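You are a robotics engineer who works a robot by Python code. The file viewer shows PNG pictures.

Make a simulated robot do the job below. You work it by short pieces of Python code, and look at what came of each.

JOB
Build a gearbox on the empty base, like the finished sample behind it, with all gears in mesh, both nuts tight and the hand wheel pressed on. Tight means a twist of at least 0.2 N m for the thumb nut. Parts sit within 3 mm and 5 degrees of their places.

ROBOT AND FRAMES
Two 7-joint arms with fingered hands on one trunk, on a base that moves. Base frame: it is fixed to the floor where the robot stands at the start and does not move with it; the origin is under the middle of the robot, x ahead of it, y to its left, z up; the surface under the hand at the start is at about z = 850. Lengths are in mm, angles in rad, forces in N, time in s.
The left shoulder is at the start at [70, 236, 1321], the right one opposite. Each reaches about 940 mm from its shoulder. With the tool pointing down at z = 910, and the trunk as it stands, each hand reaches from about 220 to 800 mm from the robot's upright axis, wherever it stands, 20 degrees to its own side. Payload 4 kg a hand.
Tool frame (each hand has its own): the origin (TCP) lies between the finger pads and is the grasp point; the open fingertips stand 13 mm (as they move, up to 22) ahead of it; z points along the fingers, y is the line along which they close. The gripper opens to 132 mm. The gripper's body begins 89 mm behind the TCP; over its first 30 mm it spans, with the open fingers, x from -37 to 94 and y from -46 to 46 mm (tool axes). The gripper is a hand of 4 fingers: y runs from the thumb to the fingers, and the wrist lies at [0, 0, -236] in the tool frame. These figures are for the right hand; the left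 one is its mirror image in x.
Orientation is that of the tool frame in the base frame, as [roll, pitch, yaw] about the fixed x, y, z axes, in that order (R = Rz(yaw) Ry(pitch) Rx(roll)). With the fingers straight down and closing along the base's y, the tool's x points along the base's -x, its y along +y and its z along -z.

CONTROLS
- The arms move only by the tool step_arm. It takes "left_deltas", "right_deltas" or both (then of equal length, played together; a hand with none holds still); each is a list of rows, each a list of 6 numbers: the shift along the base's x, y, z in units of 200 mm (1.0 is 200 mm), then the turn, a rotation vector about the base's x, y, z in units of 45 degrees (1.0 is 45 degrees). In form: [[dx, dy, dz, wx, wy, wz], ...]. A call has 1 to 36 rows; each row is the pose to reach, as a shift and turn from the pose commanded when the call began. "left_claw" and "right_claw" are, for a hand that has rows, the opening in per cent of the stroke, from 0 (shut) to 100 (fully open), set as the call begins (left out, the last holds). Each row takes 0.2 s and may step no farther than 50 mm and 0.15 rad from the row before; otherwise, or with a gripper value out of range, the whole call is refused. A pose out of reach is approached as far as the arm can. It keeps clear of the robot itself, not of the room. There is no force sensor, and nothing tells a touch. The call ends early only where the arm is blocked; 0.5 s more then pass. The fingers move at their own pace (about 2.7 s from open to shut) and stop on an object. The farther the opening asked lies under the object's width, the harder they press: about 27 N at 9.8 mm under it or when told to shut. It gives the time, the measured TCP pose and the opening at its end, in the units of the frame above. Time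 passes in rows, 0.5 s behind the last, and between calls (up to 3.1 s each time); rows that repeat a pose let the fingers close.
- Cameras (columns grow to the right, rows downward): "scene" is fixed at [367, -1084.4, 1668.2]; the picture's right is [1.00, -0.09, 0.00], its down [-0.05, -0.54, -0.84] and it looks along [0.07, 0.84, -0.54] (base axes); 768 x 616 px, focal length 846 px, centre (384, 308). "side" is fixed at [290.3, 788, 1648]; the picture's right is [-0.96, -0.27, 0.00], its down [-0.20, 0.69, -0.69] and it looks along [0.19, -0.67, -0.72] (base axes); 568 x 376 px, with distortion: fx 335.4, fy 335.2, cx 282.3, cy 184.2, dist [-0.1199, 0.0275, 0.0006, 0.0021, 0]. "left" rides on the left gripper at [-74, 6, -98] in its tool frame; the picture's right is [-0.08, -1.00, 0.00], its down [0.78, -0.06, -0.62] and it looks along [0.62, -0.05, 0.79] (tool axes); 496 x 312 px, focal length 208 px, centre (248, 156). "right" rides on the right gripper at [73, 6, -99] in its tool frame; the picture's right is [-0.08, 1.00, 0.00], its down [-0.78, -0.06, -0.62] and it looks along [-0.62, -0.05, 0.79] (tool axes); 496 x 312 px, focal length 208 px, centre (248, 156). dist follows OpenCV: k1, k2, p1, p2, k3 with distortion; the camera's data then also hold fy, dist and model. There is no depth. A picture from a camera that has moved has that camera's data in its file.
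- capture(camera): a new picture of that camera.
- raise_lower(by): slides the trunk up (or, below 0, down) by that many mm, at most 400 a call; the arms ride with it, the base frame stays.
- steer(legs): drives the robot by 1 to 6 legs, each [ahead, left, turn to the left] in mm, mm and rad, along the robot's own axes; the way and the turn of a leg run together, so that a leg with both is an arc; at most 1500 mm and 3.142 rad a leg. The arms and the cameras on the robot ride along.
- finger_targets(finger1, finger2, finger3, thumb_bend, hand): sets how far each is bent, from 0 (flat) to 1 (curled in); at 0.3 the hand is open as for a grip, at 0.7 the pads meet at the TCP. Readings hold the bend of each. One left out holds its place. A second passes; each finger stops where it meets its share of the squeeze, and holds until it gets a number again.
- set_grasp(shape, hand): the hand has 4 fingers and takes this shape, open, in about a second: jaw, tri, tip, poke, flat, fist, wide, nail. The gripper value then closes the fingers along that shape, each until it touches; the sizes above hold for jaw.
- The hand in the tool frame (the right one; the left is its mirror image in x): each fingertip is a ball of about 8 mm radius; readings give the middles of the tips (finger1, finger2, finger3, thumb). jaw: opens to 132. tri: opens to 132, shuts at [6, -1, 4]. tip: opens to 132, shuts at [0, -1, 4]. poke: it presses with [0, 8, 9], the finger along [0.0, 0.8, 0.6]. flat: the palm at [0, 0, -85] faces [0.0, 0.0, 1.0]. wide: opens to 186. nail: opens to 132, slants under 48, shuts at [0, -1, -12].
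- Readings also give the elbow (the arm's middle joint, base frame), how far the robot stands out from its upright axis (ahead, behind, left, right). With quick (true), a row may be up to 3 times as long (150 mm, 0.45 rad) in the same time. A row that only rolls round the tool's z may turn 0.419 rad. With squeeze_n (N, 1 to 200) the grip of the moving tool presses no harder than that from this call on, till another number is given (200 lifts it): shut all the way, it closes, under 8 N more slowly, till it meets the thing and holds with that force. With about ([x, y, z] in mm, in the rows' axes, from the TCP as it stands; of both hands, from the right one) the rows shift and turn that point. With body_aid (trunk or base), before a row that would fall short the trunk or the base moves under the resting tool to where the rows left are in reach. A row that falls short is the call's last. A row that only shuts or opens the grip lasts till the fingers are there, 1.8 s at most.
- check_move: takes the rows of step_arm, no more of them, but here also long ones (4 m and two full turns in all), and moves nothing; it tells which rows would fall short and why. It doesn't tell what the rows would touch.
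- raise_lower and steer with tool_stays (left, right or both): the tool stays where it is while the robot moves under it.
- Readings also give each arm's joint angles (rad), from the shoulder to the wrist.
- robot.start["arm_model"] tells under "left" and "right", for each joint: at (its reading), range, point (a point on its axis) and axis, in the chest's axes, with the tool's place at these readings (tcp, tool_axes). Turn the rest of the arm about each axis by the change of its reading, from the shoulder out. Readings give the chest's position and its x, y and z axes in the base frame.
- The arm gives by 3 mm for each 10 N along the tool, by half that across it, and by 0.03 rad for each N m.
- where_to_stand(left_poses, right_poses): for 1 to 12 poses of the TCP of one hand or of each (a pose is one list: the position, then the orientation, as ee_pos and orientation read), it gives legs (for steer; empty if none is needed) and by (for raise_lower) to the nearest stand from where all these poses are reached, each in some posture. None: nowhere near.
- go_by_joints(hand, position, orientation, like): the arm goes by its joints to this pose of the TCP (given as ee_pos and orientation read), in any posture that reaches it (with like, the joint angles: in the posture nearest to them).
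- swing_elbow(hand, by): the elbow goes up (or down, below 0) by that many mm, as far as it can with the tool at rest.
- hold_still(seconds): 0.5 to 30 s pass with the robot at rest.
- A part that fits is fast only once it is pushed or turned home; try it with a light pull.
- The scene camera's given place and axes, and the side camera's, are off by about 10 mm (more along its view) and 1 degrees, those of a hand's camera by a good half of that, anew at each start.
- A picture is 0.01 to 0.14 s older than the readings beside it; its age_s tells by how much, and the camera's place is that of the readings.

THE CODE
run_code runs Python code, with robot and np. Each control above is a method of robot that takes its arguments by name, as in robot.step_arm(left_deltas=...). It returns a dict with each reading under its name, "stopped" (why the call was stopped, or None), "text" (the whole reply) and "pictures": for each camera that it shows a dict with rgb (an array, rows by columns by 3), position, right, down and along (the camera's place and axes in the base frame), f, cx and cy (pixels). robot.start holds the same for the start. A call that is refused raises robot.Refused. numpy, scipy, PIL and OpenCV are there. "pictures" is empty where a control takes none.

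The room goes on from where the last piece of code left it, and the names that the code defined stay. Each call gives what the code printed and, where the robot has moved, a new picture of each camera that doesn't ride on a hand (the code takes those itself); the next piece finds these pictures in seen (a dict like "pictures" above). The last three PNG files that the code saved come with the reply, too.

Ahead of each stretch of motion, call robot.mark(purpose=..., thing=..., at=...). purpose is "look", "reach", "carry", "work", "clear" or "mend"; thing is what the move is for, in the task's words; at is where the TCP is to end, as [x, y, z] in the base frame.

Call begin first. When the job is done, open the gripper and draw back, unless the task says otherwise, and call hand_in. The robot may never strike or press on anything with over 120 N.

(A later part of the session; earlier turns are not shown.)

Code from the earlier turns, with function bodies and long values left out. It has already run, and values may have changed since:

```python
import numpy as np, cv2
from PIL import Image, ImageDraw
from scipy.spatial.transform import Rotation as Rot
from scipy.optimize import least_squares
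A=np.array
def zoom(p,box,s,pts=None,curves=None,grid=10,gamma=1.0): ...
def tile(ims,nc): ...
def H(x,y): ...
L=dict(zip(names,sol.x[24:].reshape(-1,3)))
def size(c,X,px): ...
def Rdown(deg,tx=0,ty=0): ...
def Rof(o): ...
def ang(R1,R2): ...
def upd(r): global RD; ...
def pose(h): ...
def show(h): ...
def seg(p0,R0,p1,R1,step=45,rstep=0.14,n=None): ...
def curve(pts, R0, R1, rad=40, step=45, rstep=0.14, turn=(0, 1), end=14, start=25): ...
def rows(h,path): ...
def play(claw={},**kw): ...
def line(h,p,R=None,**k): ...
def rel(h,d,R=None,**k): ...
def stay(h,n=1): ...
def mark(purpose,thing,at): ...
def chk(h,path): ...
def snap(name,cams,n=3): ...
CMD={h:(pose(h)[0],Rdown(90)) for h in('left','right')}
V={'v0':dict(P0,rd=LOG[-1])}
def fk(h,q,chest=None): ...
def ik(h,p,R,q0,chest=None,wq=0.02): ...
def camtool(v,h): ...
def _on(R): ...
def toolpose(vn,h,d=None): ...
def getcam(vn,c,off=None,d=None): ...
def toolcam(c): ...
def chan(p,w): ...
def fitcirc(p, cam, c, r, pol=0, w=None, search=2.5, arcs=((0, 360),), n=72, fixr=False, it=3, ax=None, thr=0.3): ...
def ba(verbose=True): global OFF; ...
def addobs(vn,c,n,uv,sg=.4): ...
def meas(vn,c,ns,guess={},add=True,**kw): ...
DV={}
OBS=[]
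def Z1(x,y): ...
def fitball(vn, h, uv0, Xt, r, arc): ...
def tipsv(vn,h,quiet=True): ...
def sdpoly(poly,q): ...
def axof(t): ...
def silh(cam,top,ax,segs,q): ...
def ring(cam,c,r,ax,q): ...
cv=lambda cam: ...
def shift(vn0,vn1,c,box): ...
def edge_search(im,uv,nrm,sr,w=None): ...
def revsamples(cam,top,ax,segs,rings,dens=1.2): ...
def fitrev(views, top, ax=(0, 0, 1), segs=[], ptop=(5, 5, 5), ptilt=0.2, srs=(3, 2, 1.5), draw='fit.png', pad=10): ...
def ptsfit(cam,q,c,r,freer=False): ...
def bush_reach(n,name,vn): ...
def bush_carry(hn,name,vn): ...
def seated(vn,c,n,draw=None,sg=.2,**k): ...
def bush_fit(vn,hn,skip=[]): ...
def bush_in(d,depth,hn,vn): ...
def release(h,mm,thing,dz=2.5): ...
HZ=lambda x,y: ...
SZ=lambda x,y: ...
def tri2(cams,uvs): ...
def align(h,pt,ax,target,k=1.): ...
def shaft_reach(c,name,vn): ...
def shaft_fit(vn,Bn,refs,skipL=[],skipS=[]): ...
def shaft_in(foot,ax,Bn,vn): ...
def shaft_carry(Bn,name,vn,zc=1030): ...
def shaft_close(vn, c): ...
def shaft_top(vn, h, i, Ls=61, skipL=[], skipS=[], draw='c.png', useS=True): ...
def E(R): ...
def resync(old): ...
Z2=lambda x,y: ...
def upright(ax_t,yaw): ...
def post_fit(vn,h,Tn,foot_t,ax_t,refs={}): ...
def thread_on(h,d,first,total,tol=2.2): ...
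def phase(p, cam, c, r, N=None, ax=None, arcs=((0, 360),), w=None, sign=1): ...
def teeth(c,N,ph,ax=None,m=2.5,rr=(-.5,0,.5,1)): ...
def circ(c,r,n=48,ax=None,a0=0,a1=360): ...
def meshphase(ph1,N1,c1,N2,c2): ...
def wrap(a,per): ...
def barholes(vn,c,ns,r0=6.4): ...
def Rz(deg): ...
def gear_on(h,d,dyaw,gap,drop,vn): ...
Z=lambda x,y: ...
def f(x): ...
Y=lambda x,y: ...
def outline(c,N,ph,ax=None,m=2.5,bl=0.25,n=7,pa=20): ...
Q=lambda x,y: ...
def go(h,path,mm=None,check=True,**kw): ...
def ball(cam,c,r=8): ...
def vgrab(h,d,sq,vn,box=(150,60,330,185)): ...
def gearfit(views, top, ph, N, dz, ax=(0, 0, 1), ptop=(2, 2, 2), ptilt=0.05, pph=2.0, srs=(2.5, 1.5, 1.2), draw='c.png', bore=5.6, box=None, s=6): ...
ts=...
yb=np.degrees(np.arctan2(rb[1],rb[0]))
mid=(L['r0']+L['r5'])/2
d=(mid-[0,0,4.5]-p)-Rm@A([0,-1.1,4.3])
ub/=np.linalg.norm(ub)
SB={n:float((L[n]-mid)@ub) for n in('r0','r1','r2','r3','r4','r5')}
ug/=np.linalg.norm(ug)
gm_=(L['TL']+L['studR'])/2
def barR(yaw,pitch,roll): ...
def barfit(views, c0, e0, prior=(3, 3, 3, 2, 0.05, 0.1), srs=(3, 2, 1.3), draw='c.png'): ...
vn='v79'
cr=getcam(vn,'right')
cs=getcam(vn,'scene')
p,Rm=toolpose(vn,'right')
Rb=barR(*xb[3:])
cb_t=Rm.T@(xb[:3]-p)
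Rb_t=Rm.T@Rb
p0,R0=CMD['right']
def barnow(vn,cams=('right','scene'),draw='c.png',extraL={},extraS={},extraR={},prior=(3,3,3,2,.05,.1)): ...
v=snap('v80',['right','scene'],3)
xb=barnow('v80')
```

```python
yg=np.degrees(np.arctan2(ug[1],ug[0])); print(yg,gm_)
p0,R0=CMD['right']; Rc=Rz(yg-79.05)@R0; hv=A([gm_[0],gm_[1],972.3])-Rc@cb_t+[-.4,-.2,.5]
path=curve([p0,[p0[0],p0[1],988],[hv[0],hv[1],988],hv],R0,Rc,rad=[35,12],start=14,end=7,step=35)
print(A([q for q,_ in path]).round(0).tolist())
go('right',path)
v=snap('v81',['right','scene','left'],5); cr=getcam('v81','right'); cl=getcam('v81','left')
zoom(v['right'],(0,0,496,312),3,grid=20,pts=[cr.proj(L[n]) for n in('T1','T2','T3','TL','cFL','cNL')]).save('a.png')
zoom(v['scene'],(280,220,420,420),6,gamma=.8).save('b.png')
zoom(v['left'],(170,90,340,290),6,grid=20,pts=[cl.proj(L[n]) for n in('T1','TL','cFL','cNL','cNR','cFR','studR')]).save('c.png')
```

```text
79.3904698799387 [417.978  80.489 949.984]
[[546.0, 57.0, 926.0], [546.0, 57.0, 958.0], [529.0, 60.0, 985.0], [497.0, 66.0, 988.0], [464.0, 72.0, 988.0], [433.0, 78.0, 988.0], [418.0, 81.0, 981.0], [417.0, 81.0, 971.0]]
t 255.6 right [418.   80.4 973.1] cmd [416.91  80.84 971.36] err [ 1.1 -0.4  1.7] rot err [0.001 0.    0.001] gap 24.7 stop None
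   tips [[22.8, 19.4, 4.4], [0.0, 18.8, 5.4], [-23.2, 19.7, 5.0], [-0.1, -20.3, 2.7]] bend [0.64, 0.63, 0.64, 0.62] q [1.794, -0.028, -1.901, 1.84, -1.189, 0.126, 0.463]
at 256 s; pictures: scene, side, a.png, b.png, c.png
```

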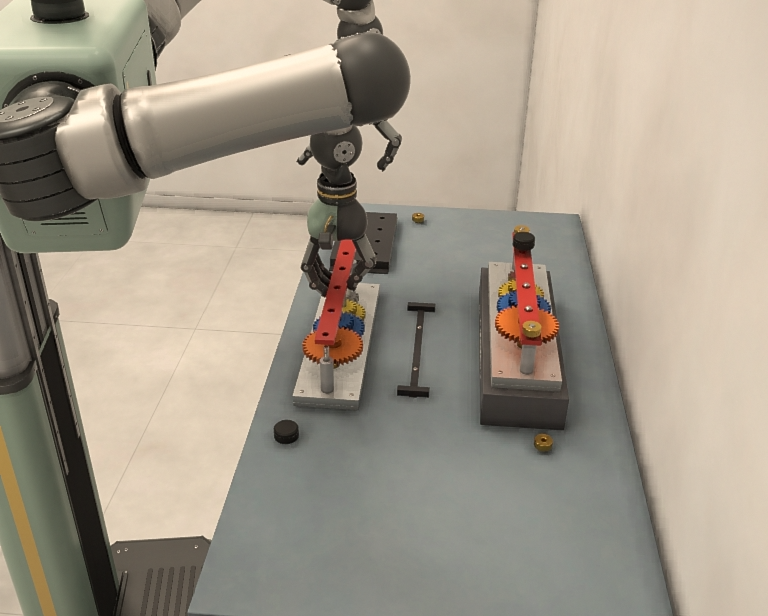

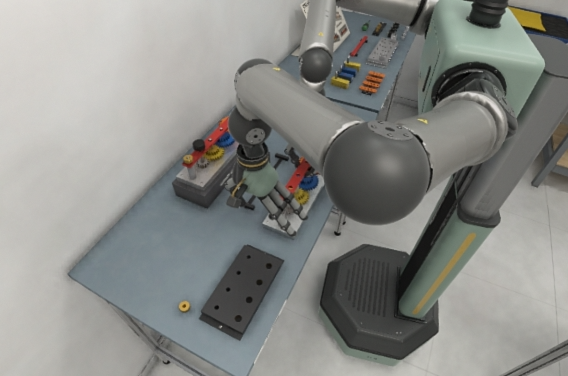

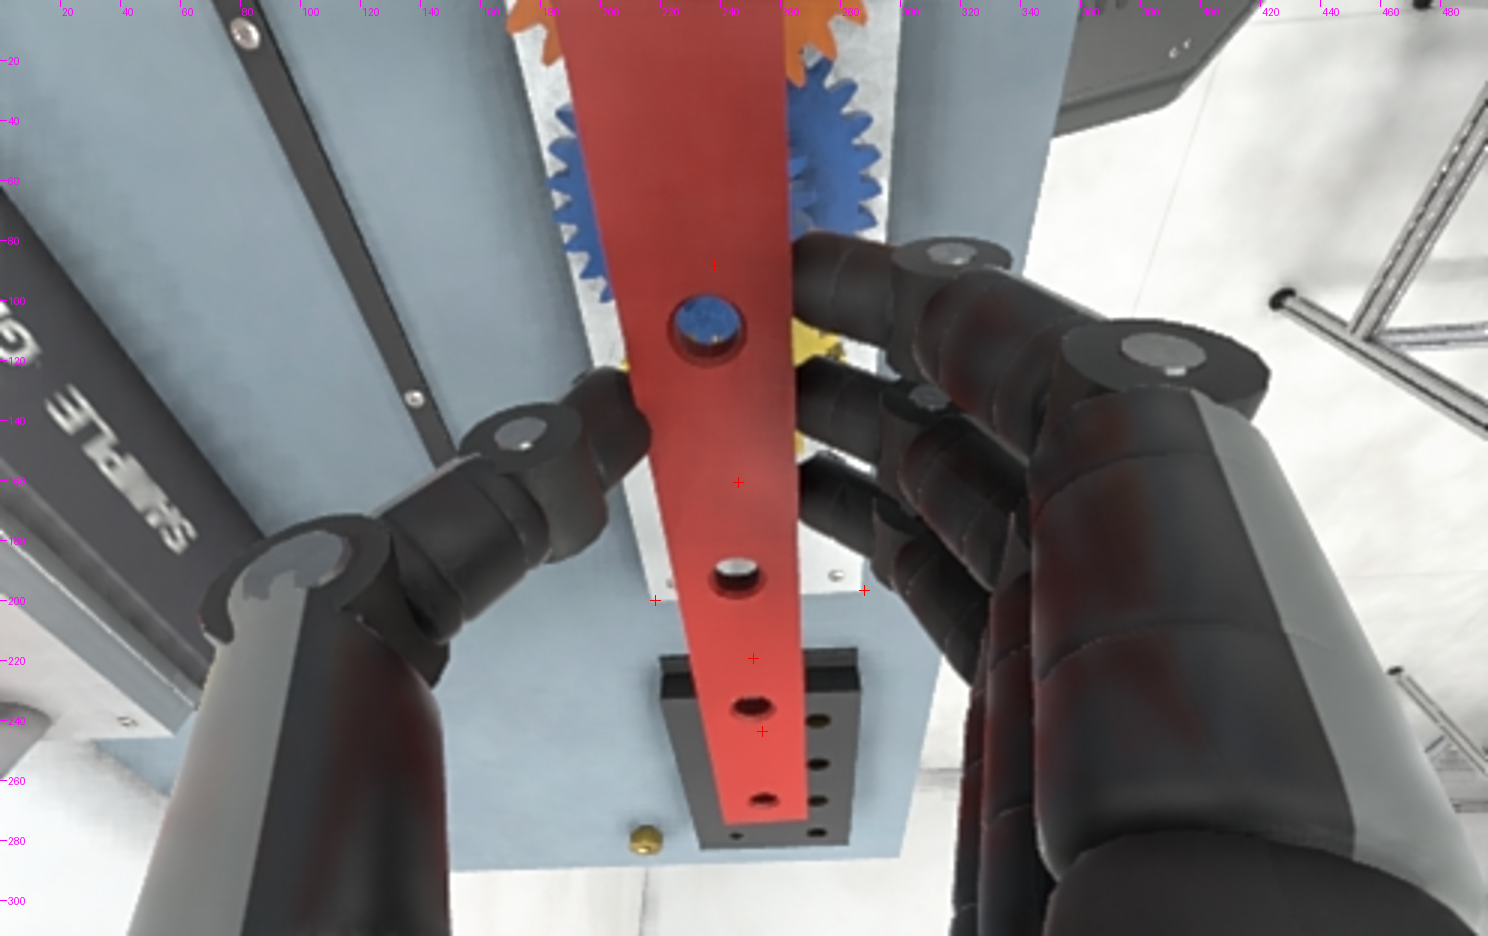

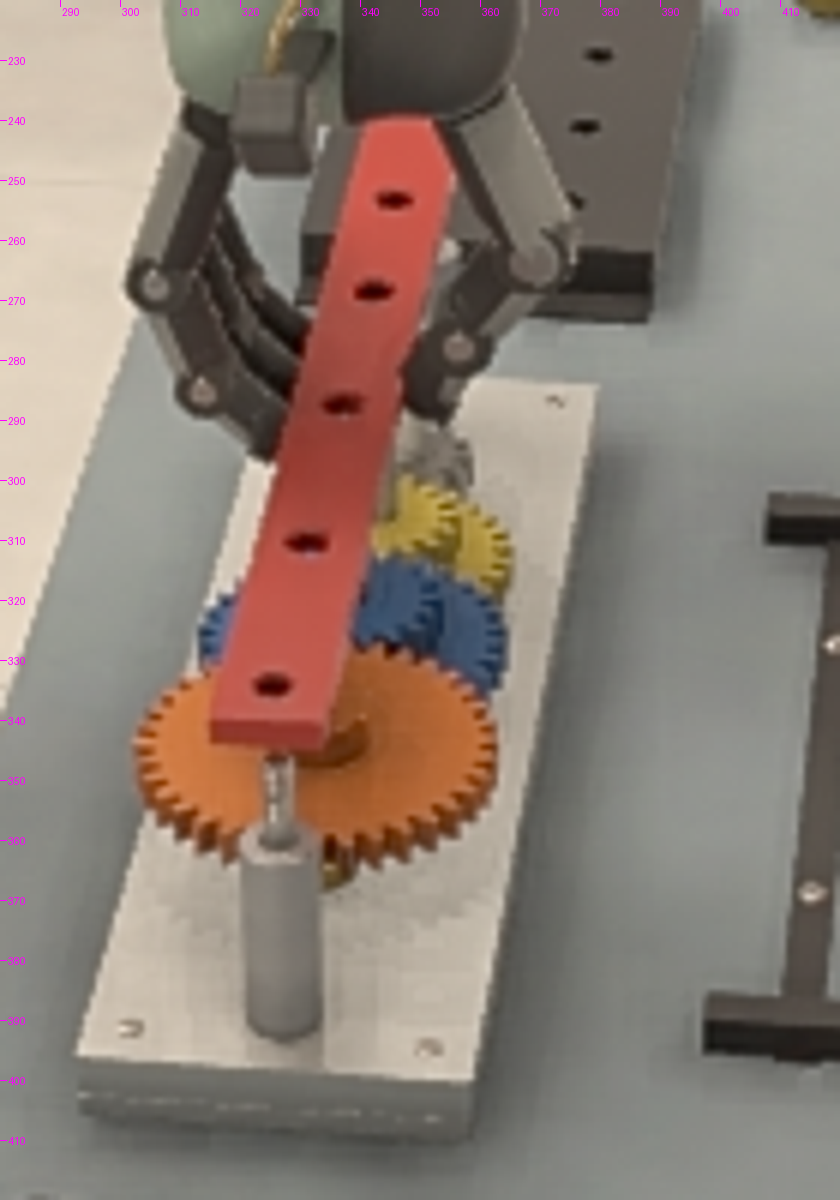

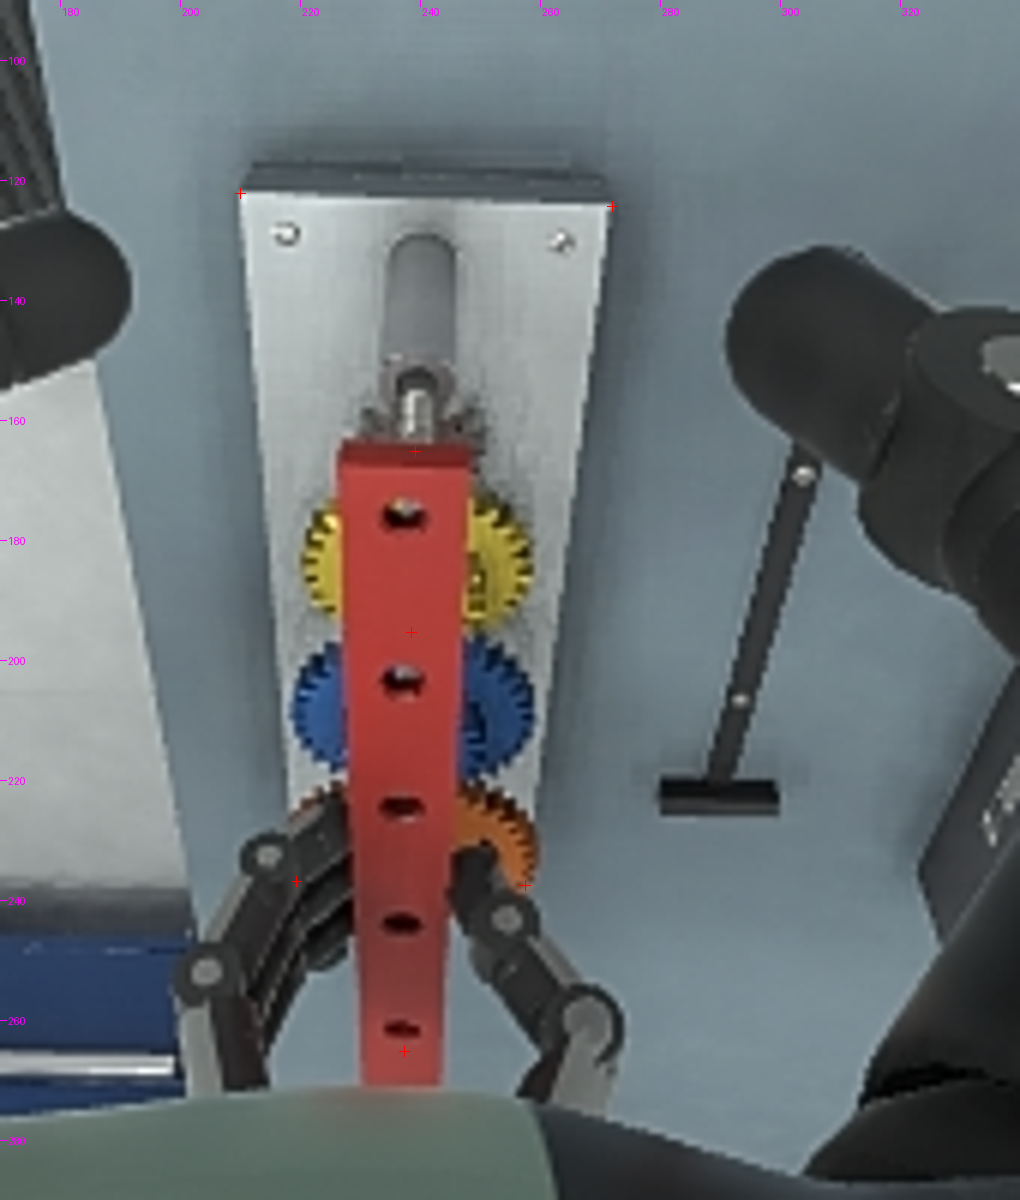

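```python
def basefit(vn,c,segs,draw=None,srs=(2.5,1.5)):
    # refine a hand camera's pose on the edges of the base's top; segs: (corner a, corner b, from, to)
    d=DV.get((vn,c),np.zeros(6)).copy(); pic=V[vn][c]; im=pic['f32']
    P=np.concatenate([L[a]+(L[b]-L[a])*np.linspace(f0,f1,int(np.linalg.norm(L[b]-L[a])*(f1-f0)/3)+2)[:,None] for a,b,f0,f1 in segs])
    T=np.concatenate([np.tile((L[b]-L[a])/np.linalg.norm(L[b]-L[a]),(int(np.linalg.norm(L[b]-L[a])*(f1-f0)/3)+2,1)) for a,b,f0,f1 in segs])
    ob=[o for o in OBS if o[:2]==(vn,c)]
    for sr in srs:
        cam=getcam(vn,c,d=d); q=cam.proj(P); tg=cam.proj(P+T*.1)-q; nn=np.c_[tg[:,1],-tg[:,0]]; nn/=np.linalg.norm(nn,axis=1,keepdims=True)
        e,ok,gm=edge_search(im,q,nn,sr); ok&=(q[:,0]>2)&(q[:,1]>2)&(q[:,0]<im.shape[1]-2)&(q[:,1]<im.shape[0]-2)
        def g(d):
            cam=getcam(vn,c,d=d); r=((cam.proj(P[ok])-e[ok])*nn[ok]).sum(1)/.4
            return np.r_[np.sign(r)*np.sqrt(np.log1p(r*r))*.5,np.concatenate([np.zeros(0)]+[(cam.proj(L[o[2]])-o[3])/o[4] for o in ob]),d/A([.6,.6,.6,.0012,.0012,.0012])]
        d=least_squares(g,d,x_scale=[1,1,1,.003,.003,.003]).x
    cam=getcam(vn,c,d=d); r=((cam.proj(P[ok])-e[ok])*nn[ok]).sum(1); print(vn,c,'d',d[:3].round(2),(d[3:]*1e3).round(1),'mad',np.median(np.abs(r)).round(2),ok.sum()); DV[(vn,c)]=d
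    if draw:
        q=cam.proj(P); lo=np.maximum(q.min(0)-10,0); hi=q.max(0)+10; zoom(pic,(*lo,*hi),min(700/(hi[0]-lo[0]),1000/(hi[1]-lo[1])),curves=[q]).save(draw)
vn='v81'; v=V[vn]
C=A([L[n] for n in('cNL','cFL','cFR','cNR')]); cc=C.mean(0); uu=(C[0]+C[1]-C[2]-C[3]); uu[2]=0; uu/=np.linalg.norm(uu); print(cc,np.degrees(np.arctan2(uu[1],uu[0])),cc+150*uu,cc-150*uu,L['TL'],L['studR'])
basefit(vn,'right',[('cFR','cFL',.26,.66),('cFR','cFL',.88,.99),('cNR','cNL',.26,.55),('cFL','cNL',.02,.1),('cFL','cNL',.72,.95)],'a.png')
basefit(vn,'left',[('cFL','cFR',.01,.7),('cNL','cNR',.01,.65),('cNL','cFL',.02,.98)],'b.png')
xb=barnow(vn,cams=('right','scene','left'),extraS=dict(holes=['r5','r4','r3','r2','r1']),extraL=dict(holes=['r0','r1','r2','r3'],edges=[(1,0,20,160),(-1,0,20,160)],ends=[(1,0)]))
Rb=barR(*xb[3:]); hole=lambda n,z=-8:xb[:3]+Rb@A([SB[n],0,z])
print('r0-TL',hole('r0')-L['TL'],'r5-studR',hole('r5')-L['studR'],hole('r5')-ts,'r1-T1',hole('r1')-L['T1'])
```

```text
[418.173  80.535 869.651] 79.36175584814808 [445.864 227.957 869.651] [390.482 -66.887 869.651] [445.6  227.95 950.  ] [390.356 -66.972 949.969]
v81 right d [-1.36  0.37 -0.67] [0.2 0.6 0.4] mad 0.1 84
v81 left d [ 0.32 -0.11  0.51] [-0.5 -0.2 -0. ] mad 0.16 188
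bar [417.35  80.9  973.05] yaw 79.68 pitch,roll [-0.002 -0.019] sd [0.035 0.083 0.077 0.023 0.001 0.011] mad 0.16 pts []
in tool [-0.25 -0.67 -0.62] [ 0.    -0.007  0.001]
r0-TL [-1.191  0.683 15.412] r5-studR [ 0.237  0.125 14.716] [-0.091 -0.713 14.792] r1-T1 [-1.018 -0.273  8.121]
at 256 s; pictures: a.png, b.png, c.png
```

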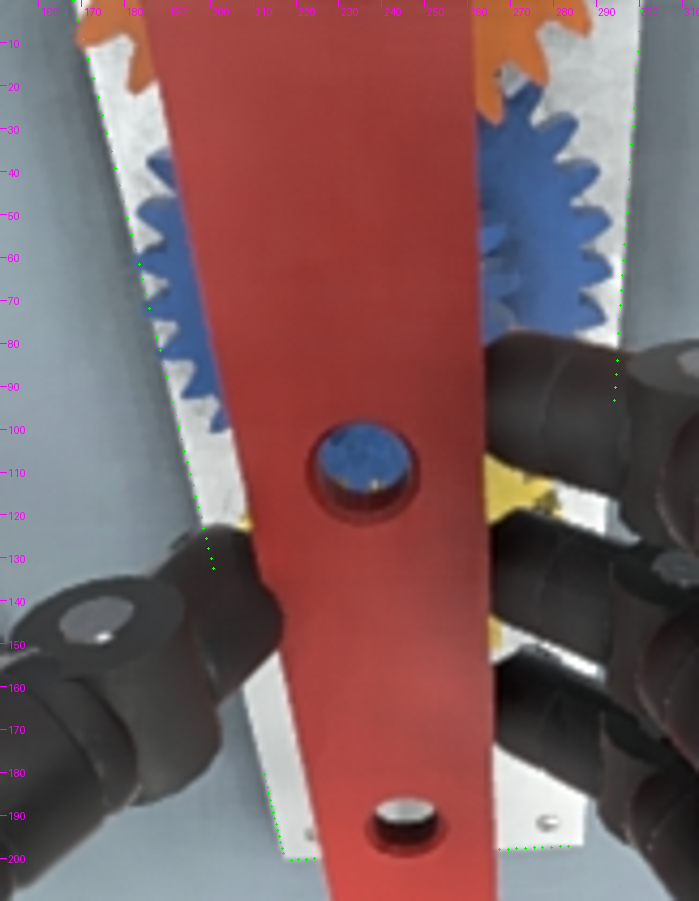

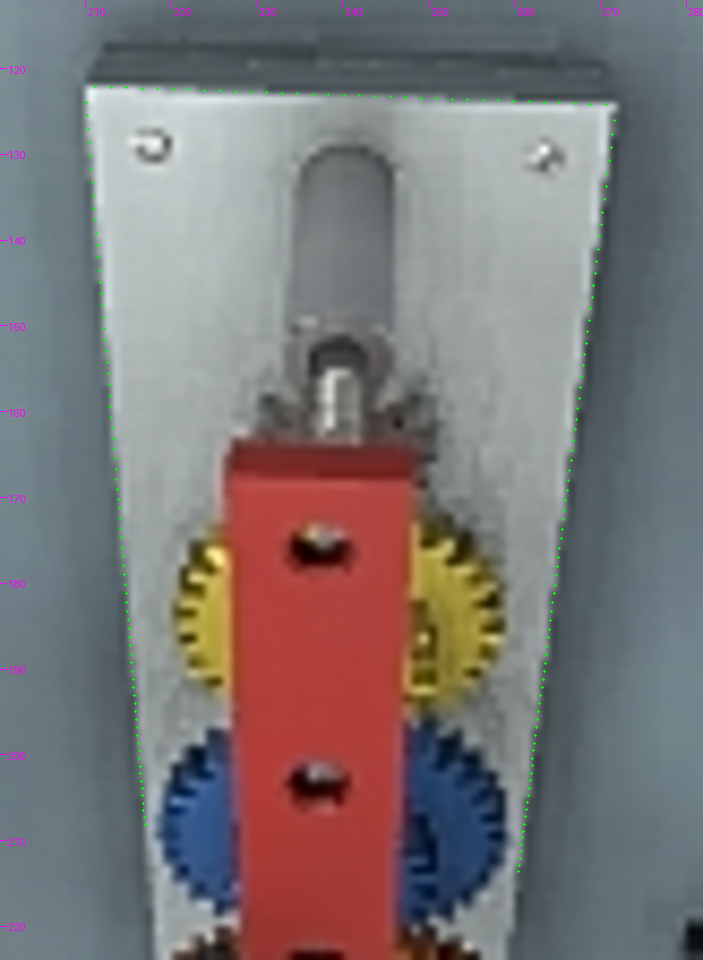

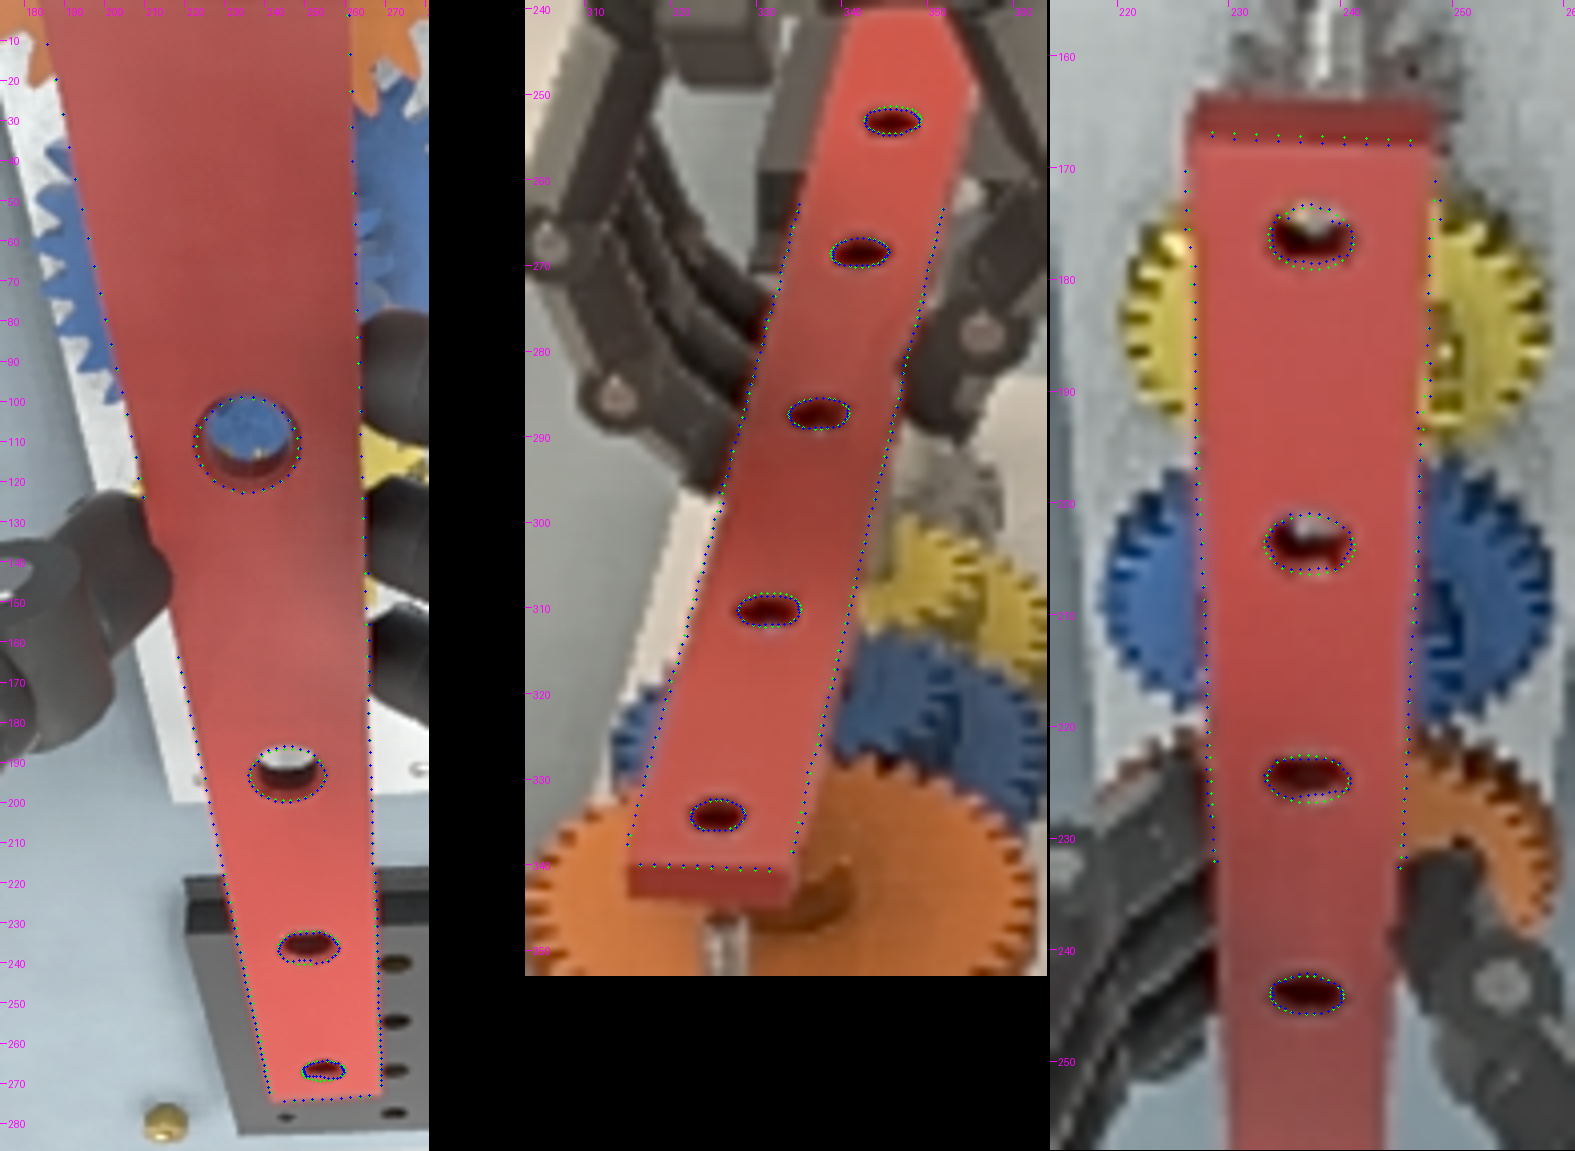

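```python
p0,R0=CMD['right']; R1=Rz(-.28)@R0; q=p0+[.62,-.25,0]
go('right',[(q-[0,0,z],R1) for z in(3,6.5,9.5,12.5,15,17,19)])
vn='v82'; v=snap(vn,['right','scene','left'],4); DV[(vn,'left')]=DV[('v81','left')]+np.r_[A(V['v81']['rd']['left_ee_pos'])-A(v['rd']['left_ee_pos']),Rot.from_matrix(Rof(V['v81']['rd']['left_orientation'])@Rof(v['rd']['left_orientation']).T).as_rotvec()]
basefit(vn,'right',[('cFR','cFL',.26,.62),('cFR','cFL',.9,.99),('cNR','cNL',.26,.5),('cFL','cNL',.02,.08),('cFL','cNL',.75,.95)])
xb=barnow(vn,cams=('right','scene','left'),extraS=dict(holes=['r4','r3','r2']),extraR=dict(holes=['r3','r2']),extraL=dict(holes=['r2','r3'],edges=[(1,0,20,160),(-1,0,20,160)],ends=[(1,0)]))
Rb=barR(*xb[3:]); print('r0-TL',hole('r0')-L['TL'],'r5-studR',hole('r5')-L['studR'])
```

```text
t 257.4 right [417.   81.9 953.6] cmd [417.53  80.59 952.36] err [-0.5  1.3  1.2] rot err [0.001 0.    0.006] gap 24.7 stop None
   tips [[22.8, 19.4, 4.4], [0.0, 18.8, 5.4], [-23.2, 19.7, 5.0], [-0.1, -20.3, 2.7]] bend [0.64, 0.64, 0.64, 0.62] q [1.758, -0.038, -1.93, 1.817, -1.169, 0.093, 0.449]
v82 right d [ 0.02 -0.22 -0.91] [-0.3  0.   0.3] mad 0.12 75
bar [417.73  81.53 953.64] yaw 79.46 pitch,roll [-0.004 -0.018] sd [0.04  0.099 0.102 0.025 0.001 0.013] mad 0.17 pts []
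in tool [ 0.02 -0.73 -0.95] [ 0.002 -0.008 -0.003]
r0-TL [-0.247  1.221 -3.826] r5-studR [ 0.055  0.871 -4.861]
at 257 s; pictures: scene, side, c.png
```

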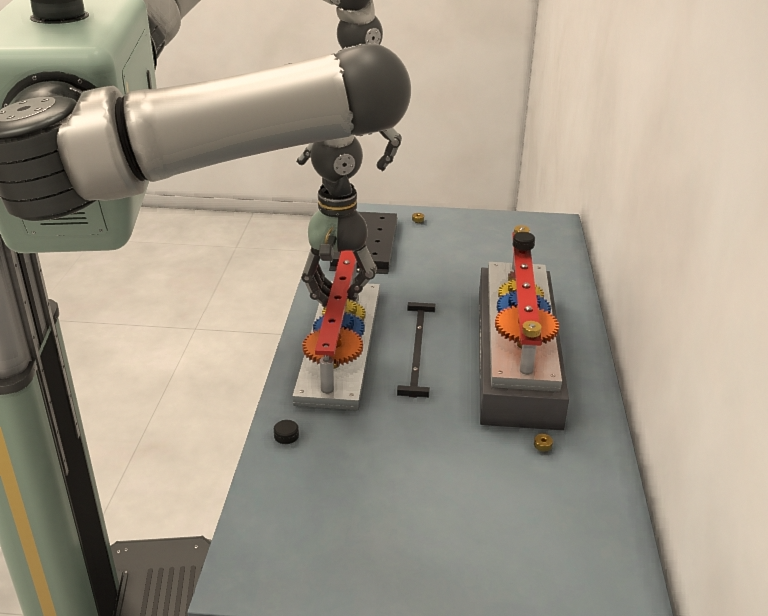

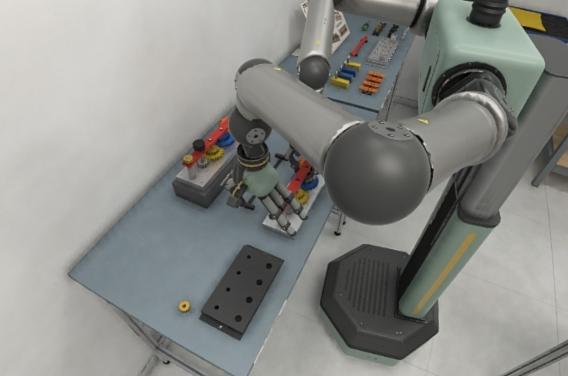

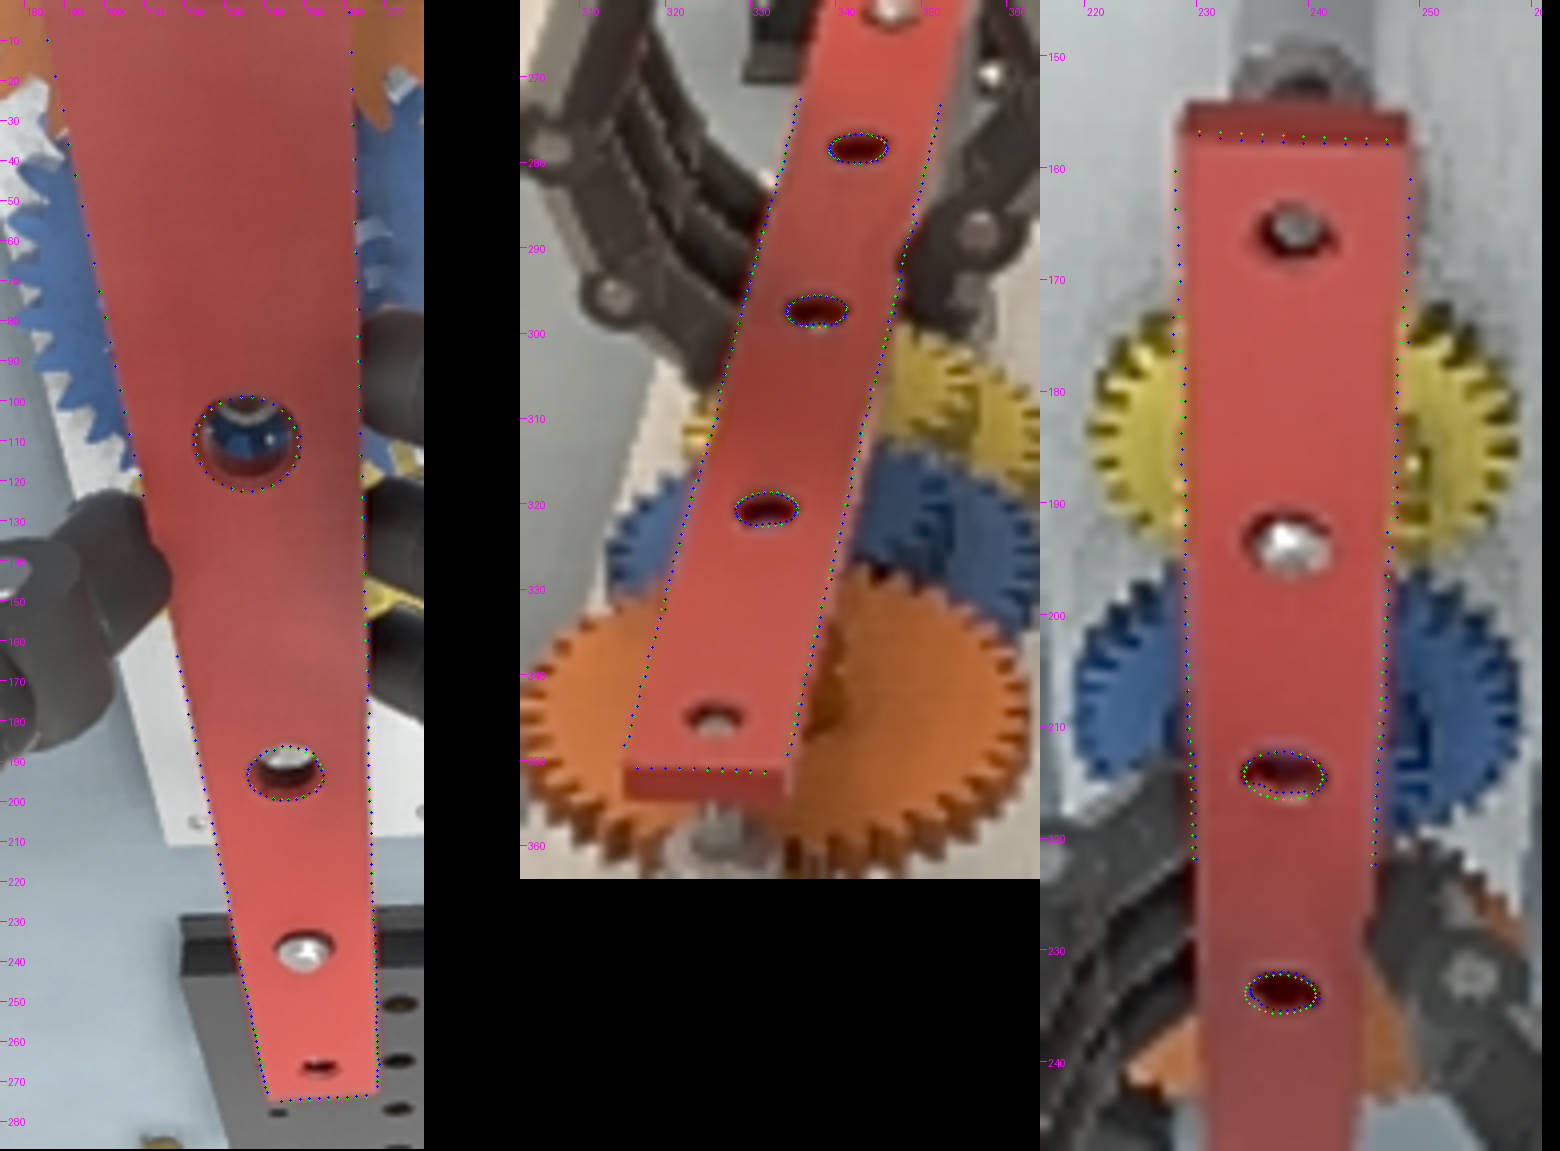

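```python
p0,R1=CMD['right']; q=p0+[0,-.5,0]
go('right',[(q-[0,0,z],R1) for z in(3.5,6,8,10,12)])
if (pose('right')[0]-CMD['right'][0])[2]<3.2:
    go('right',[(q-[0,0,z],R1) for z in(15.5,18.5,20.8)])
vn='v83'; v=snap(vn,['right','scene','left'],4); DV[(vn,'left')]=DV[('v81','left')]+np.r_[A(V['v81']['rd']['left_ee_pos'])-A(v['rd']['left_ee_pos']),Rot.from_matrix(Rof(V['v81']['rd']['left_orientation'])@Rof(v['rd']['left_orientation']).T).as_rotvec()]
xb=barnow(vn,cams=('right','scene','left'),extraS=dict(holes=[]),extraR=dict(holes=[]),extraL=dict(holes=[],edges=[(1,0,20,160),(-1,0,20,160)],ends=[(1,0)]))
Rb=barR(*xb[3:]); print('r0',hole('r0'),'r5',hole('r5'))
```

```text
t 258.7 right [417.1  81.3 941.5] cmd [417.53  80.09 940.36] err [-0.4  1.2  1.1] rot err [0.001 0.    0.006] gap 24.5 stop None
   tips [[22.8, 19.4, 4.4], [0.0, 18.8, 5.4], [-23.2, 19.7, 5.0], [-0.1, -20.3, 2.7]] bend [0.64, 0.64, 0.64, 0.62] q [1.737, -0.044, -1.946, 1.805, -1.159, 0.073, 0.44]
t 259.6 right [418.   80.8 932.8] cmd [417.53  80.09 931.56] err [0.5 0.7 1.2] rot err [0.001 0.    0.006] gap 24.6 stop None
   tips [[22.8, 19.4, 4.4], [0.0, 18.8, 5.4], [-23.2, 19.7, 5.0], [-0.1, -20.3, 2.7]] bend [0.64, 0.64, 0.64, 0.62] q [1.721, -0.045, -1.96, 1.798, -1.148, 0.058, 0.433]
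bar [418.4   79.13 934.82] yaw 79.41 pitch,roll [ 0.003 -0.004] sd [0.063 0.284 0.16  0.026 0.001 0.016] mad 0.17 pts []
in tool [ 1.57 -0.69 -2.02] [ 0.016 -0.001 -0.004]
r0 [446.01  226.713 926.314] r5 [390.834 -68.515 927.33 ]
at 260 s; pictures: scene, side, c.png
```

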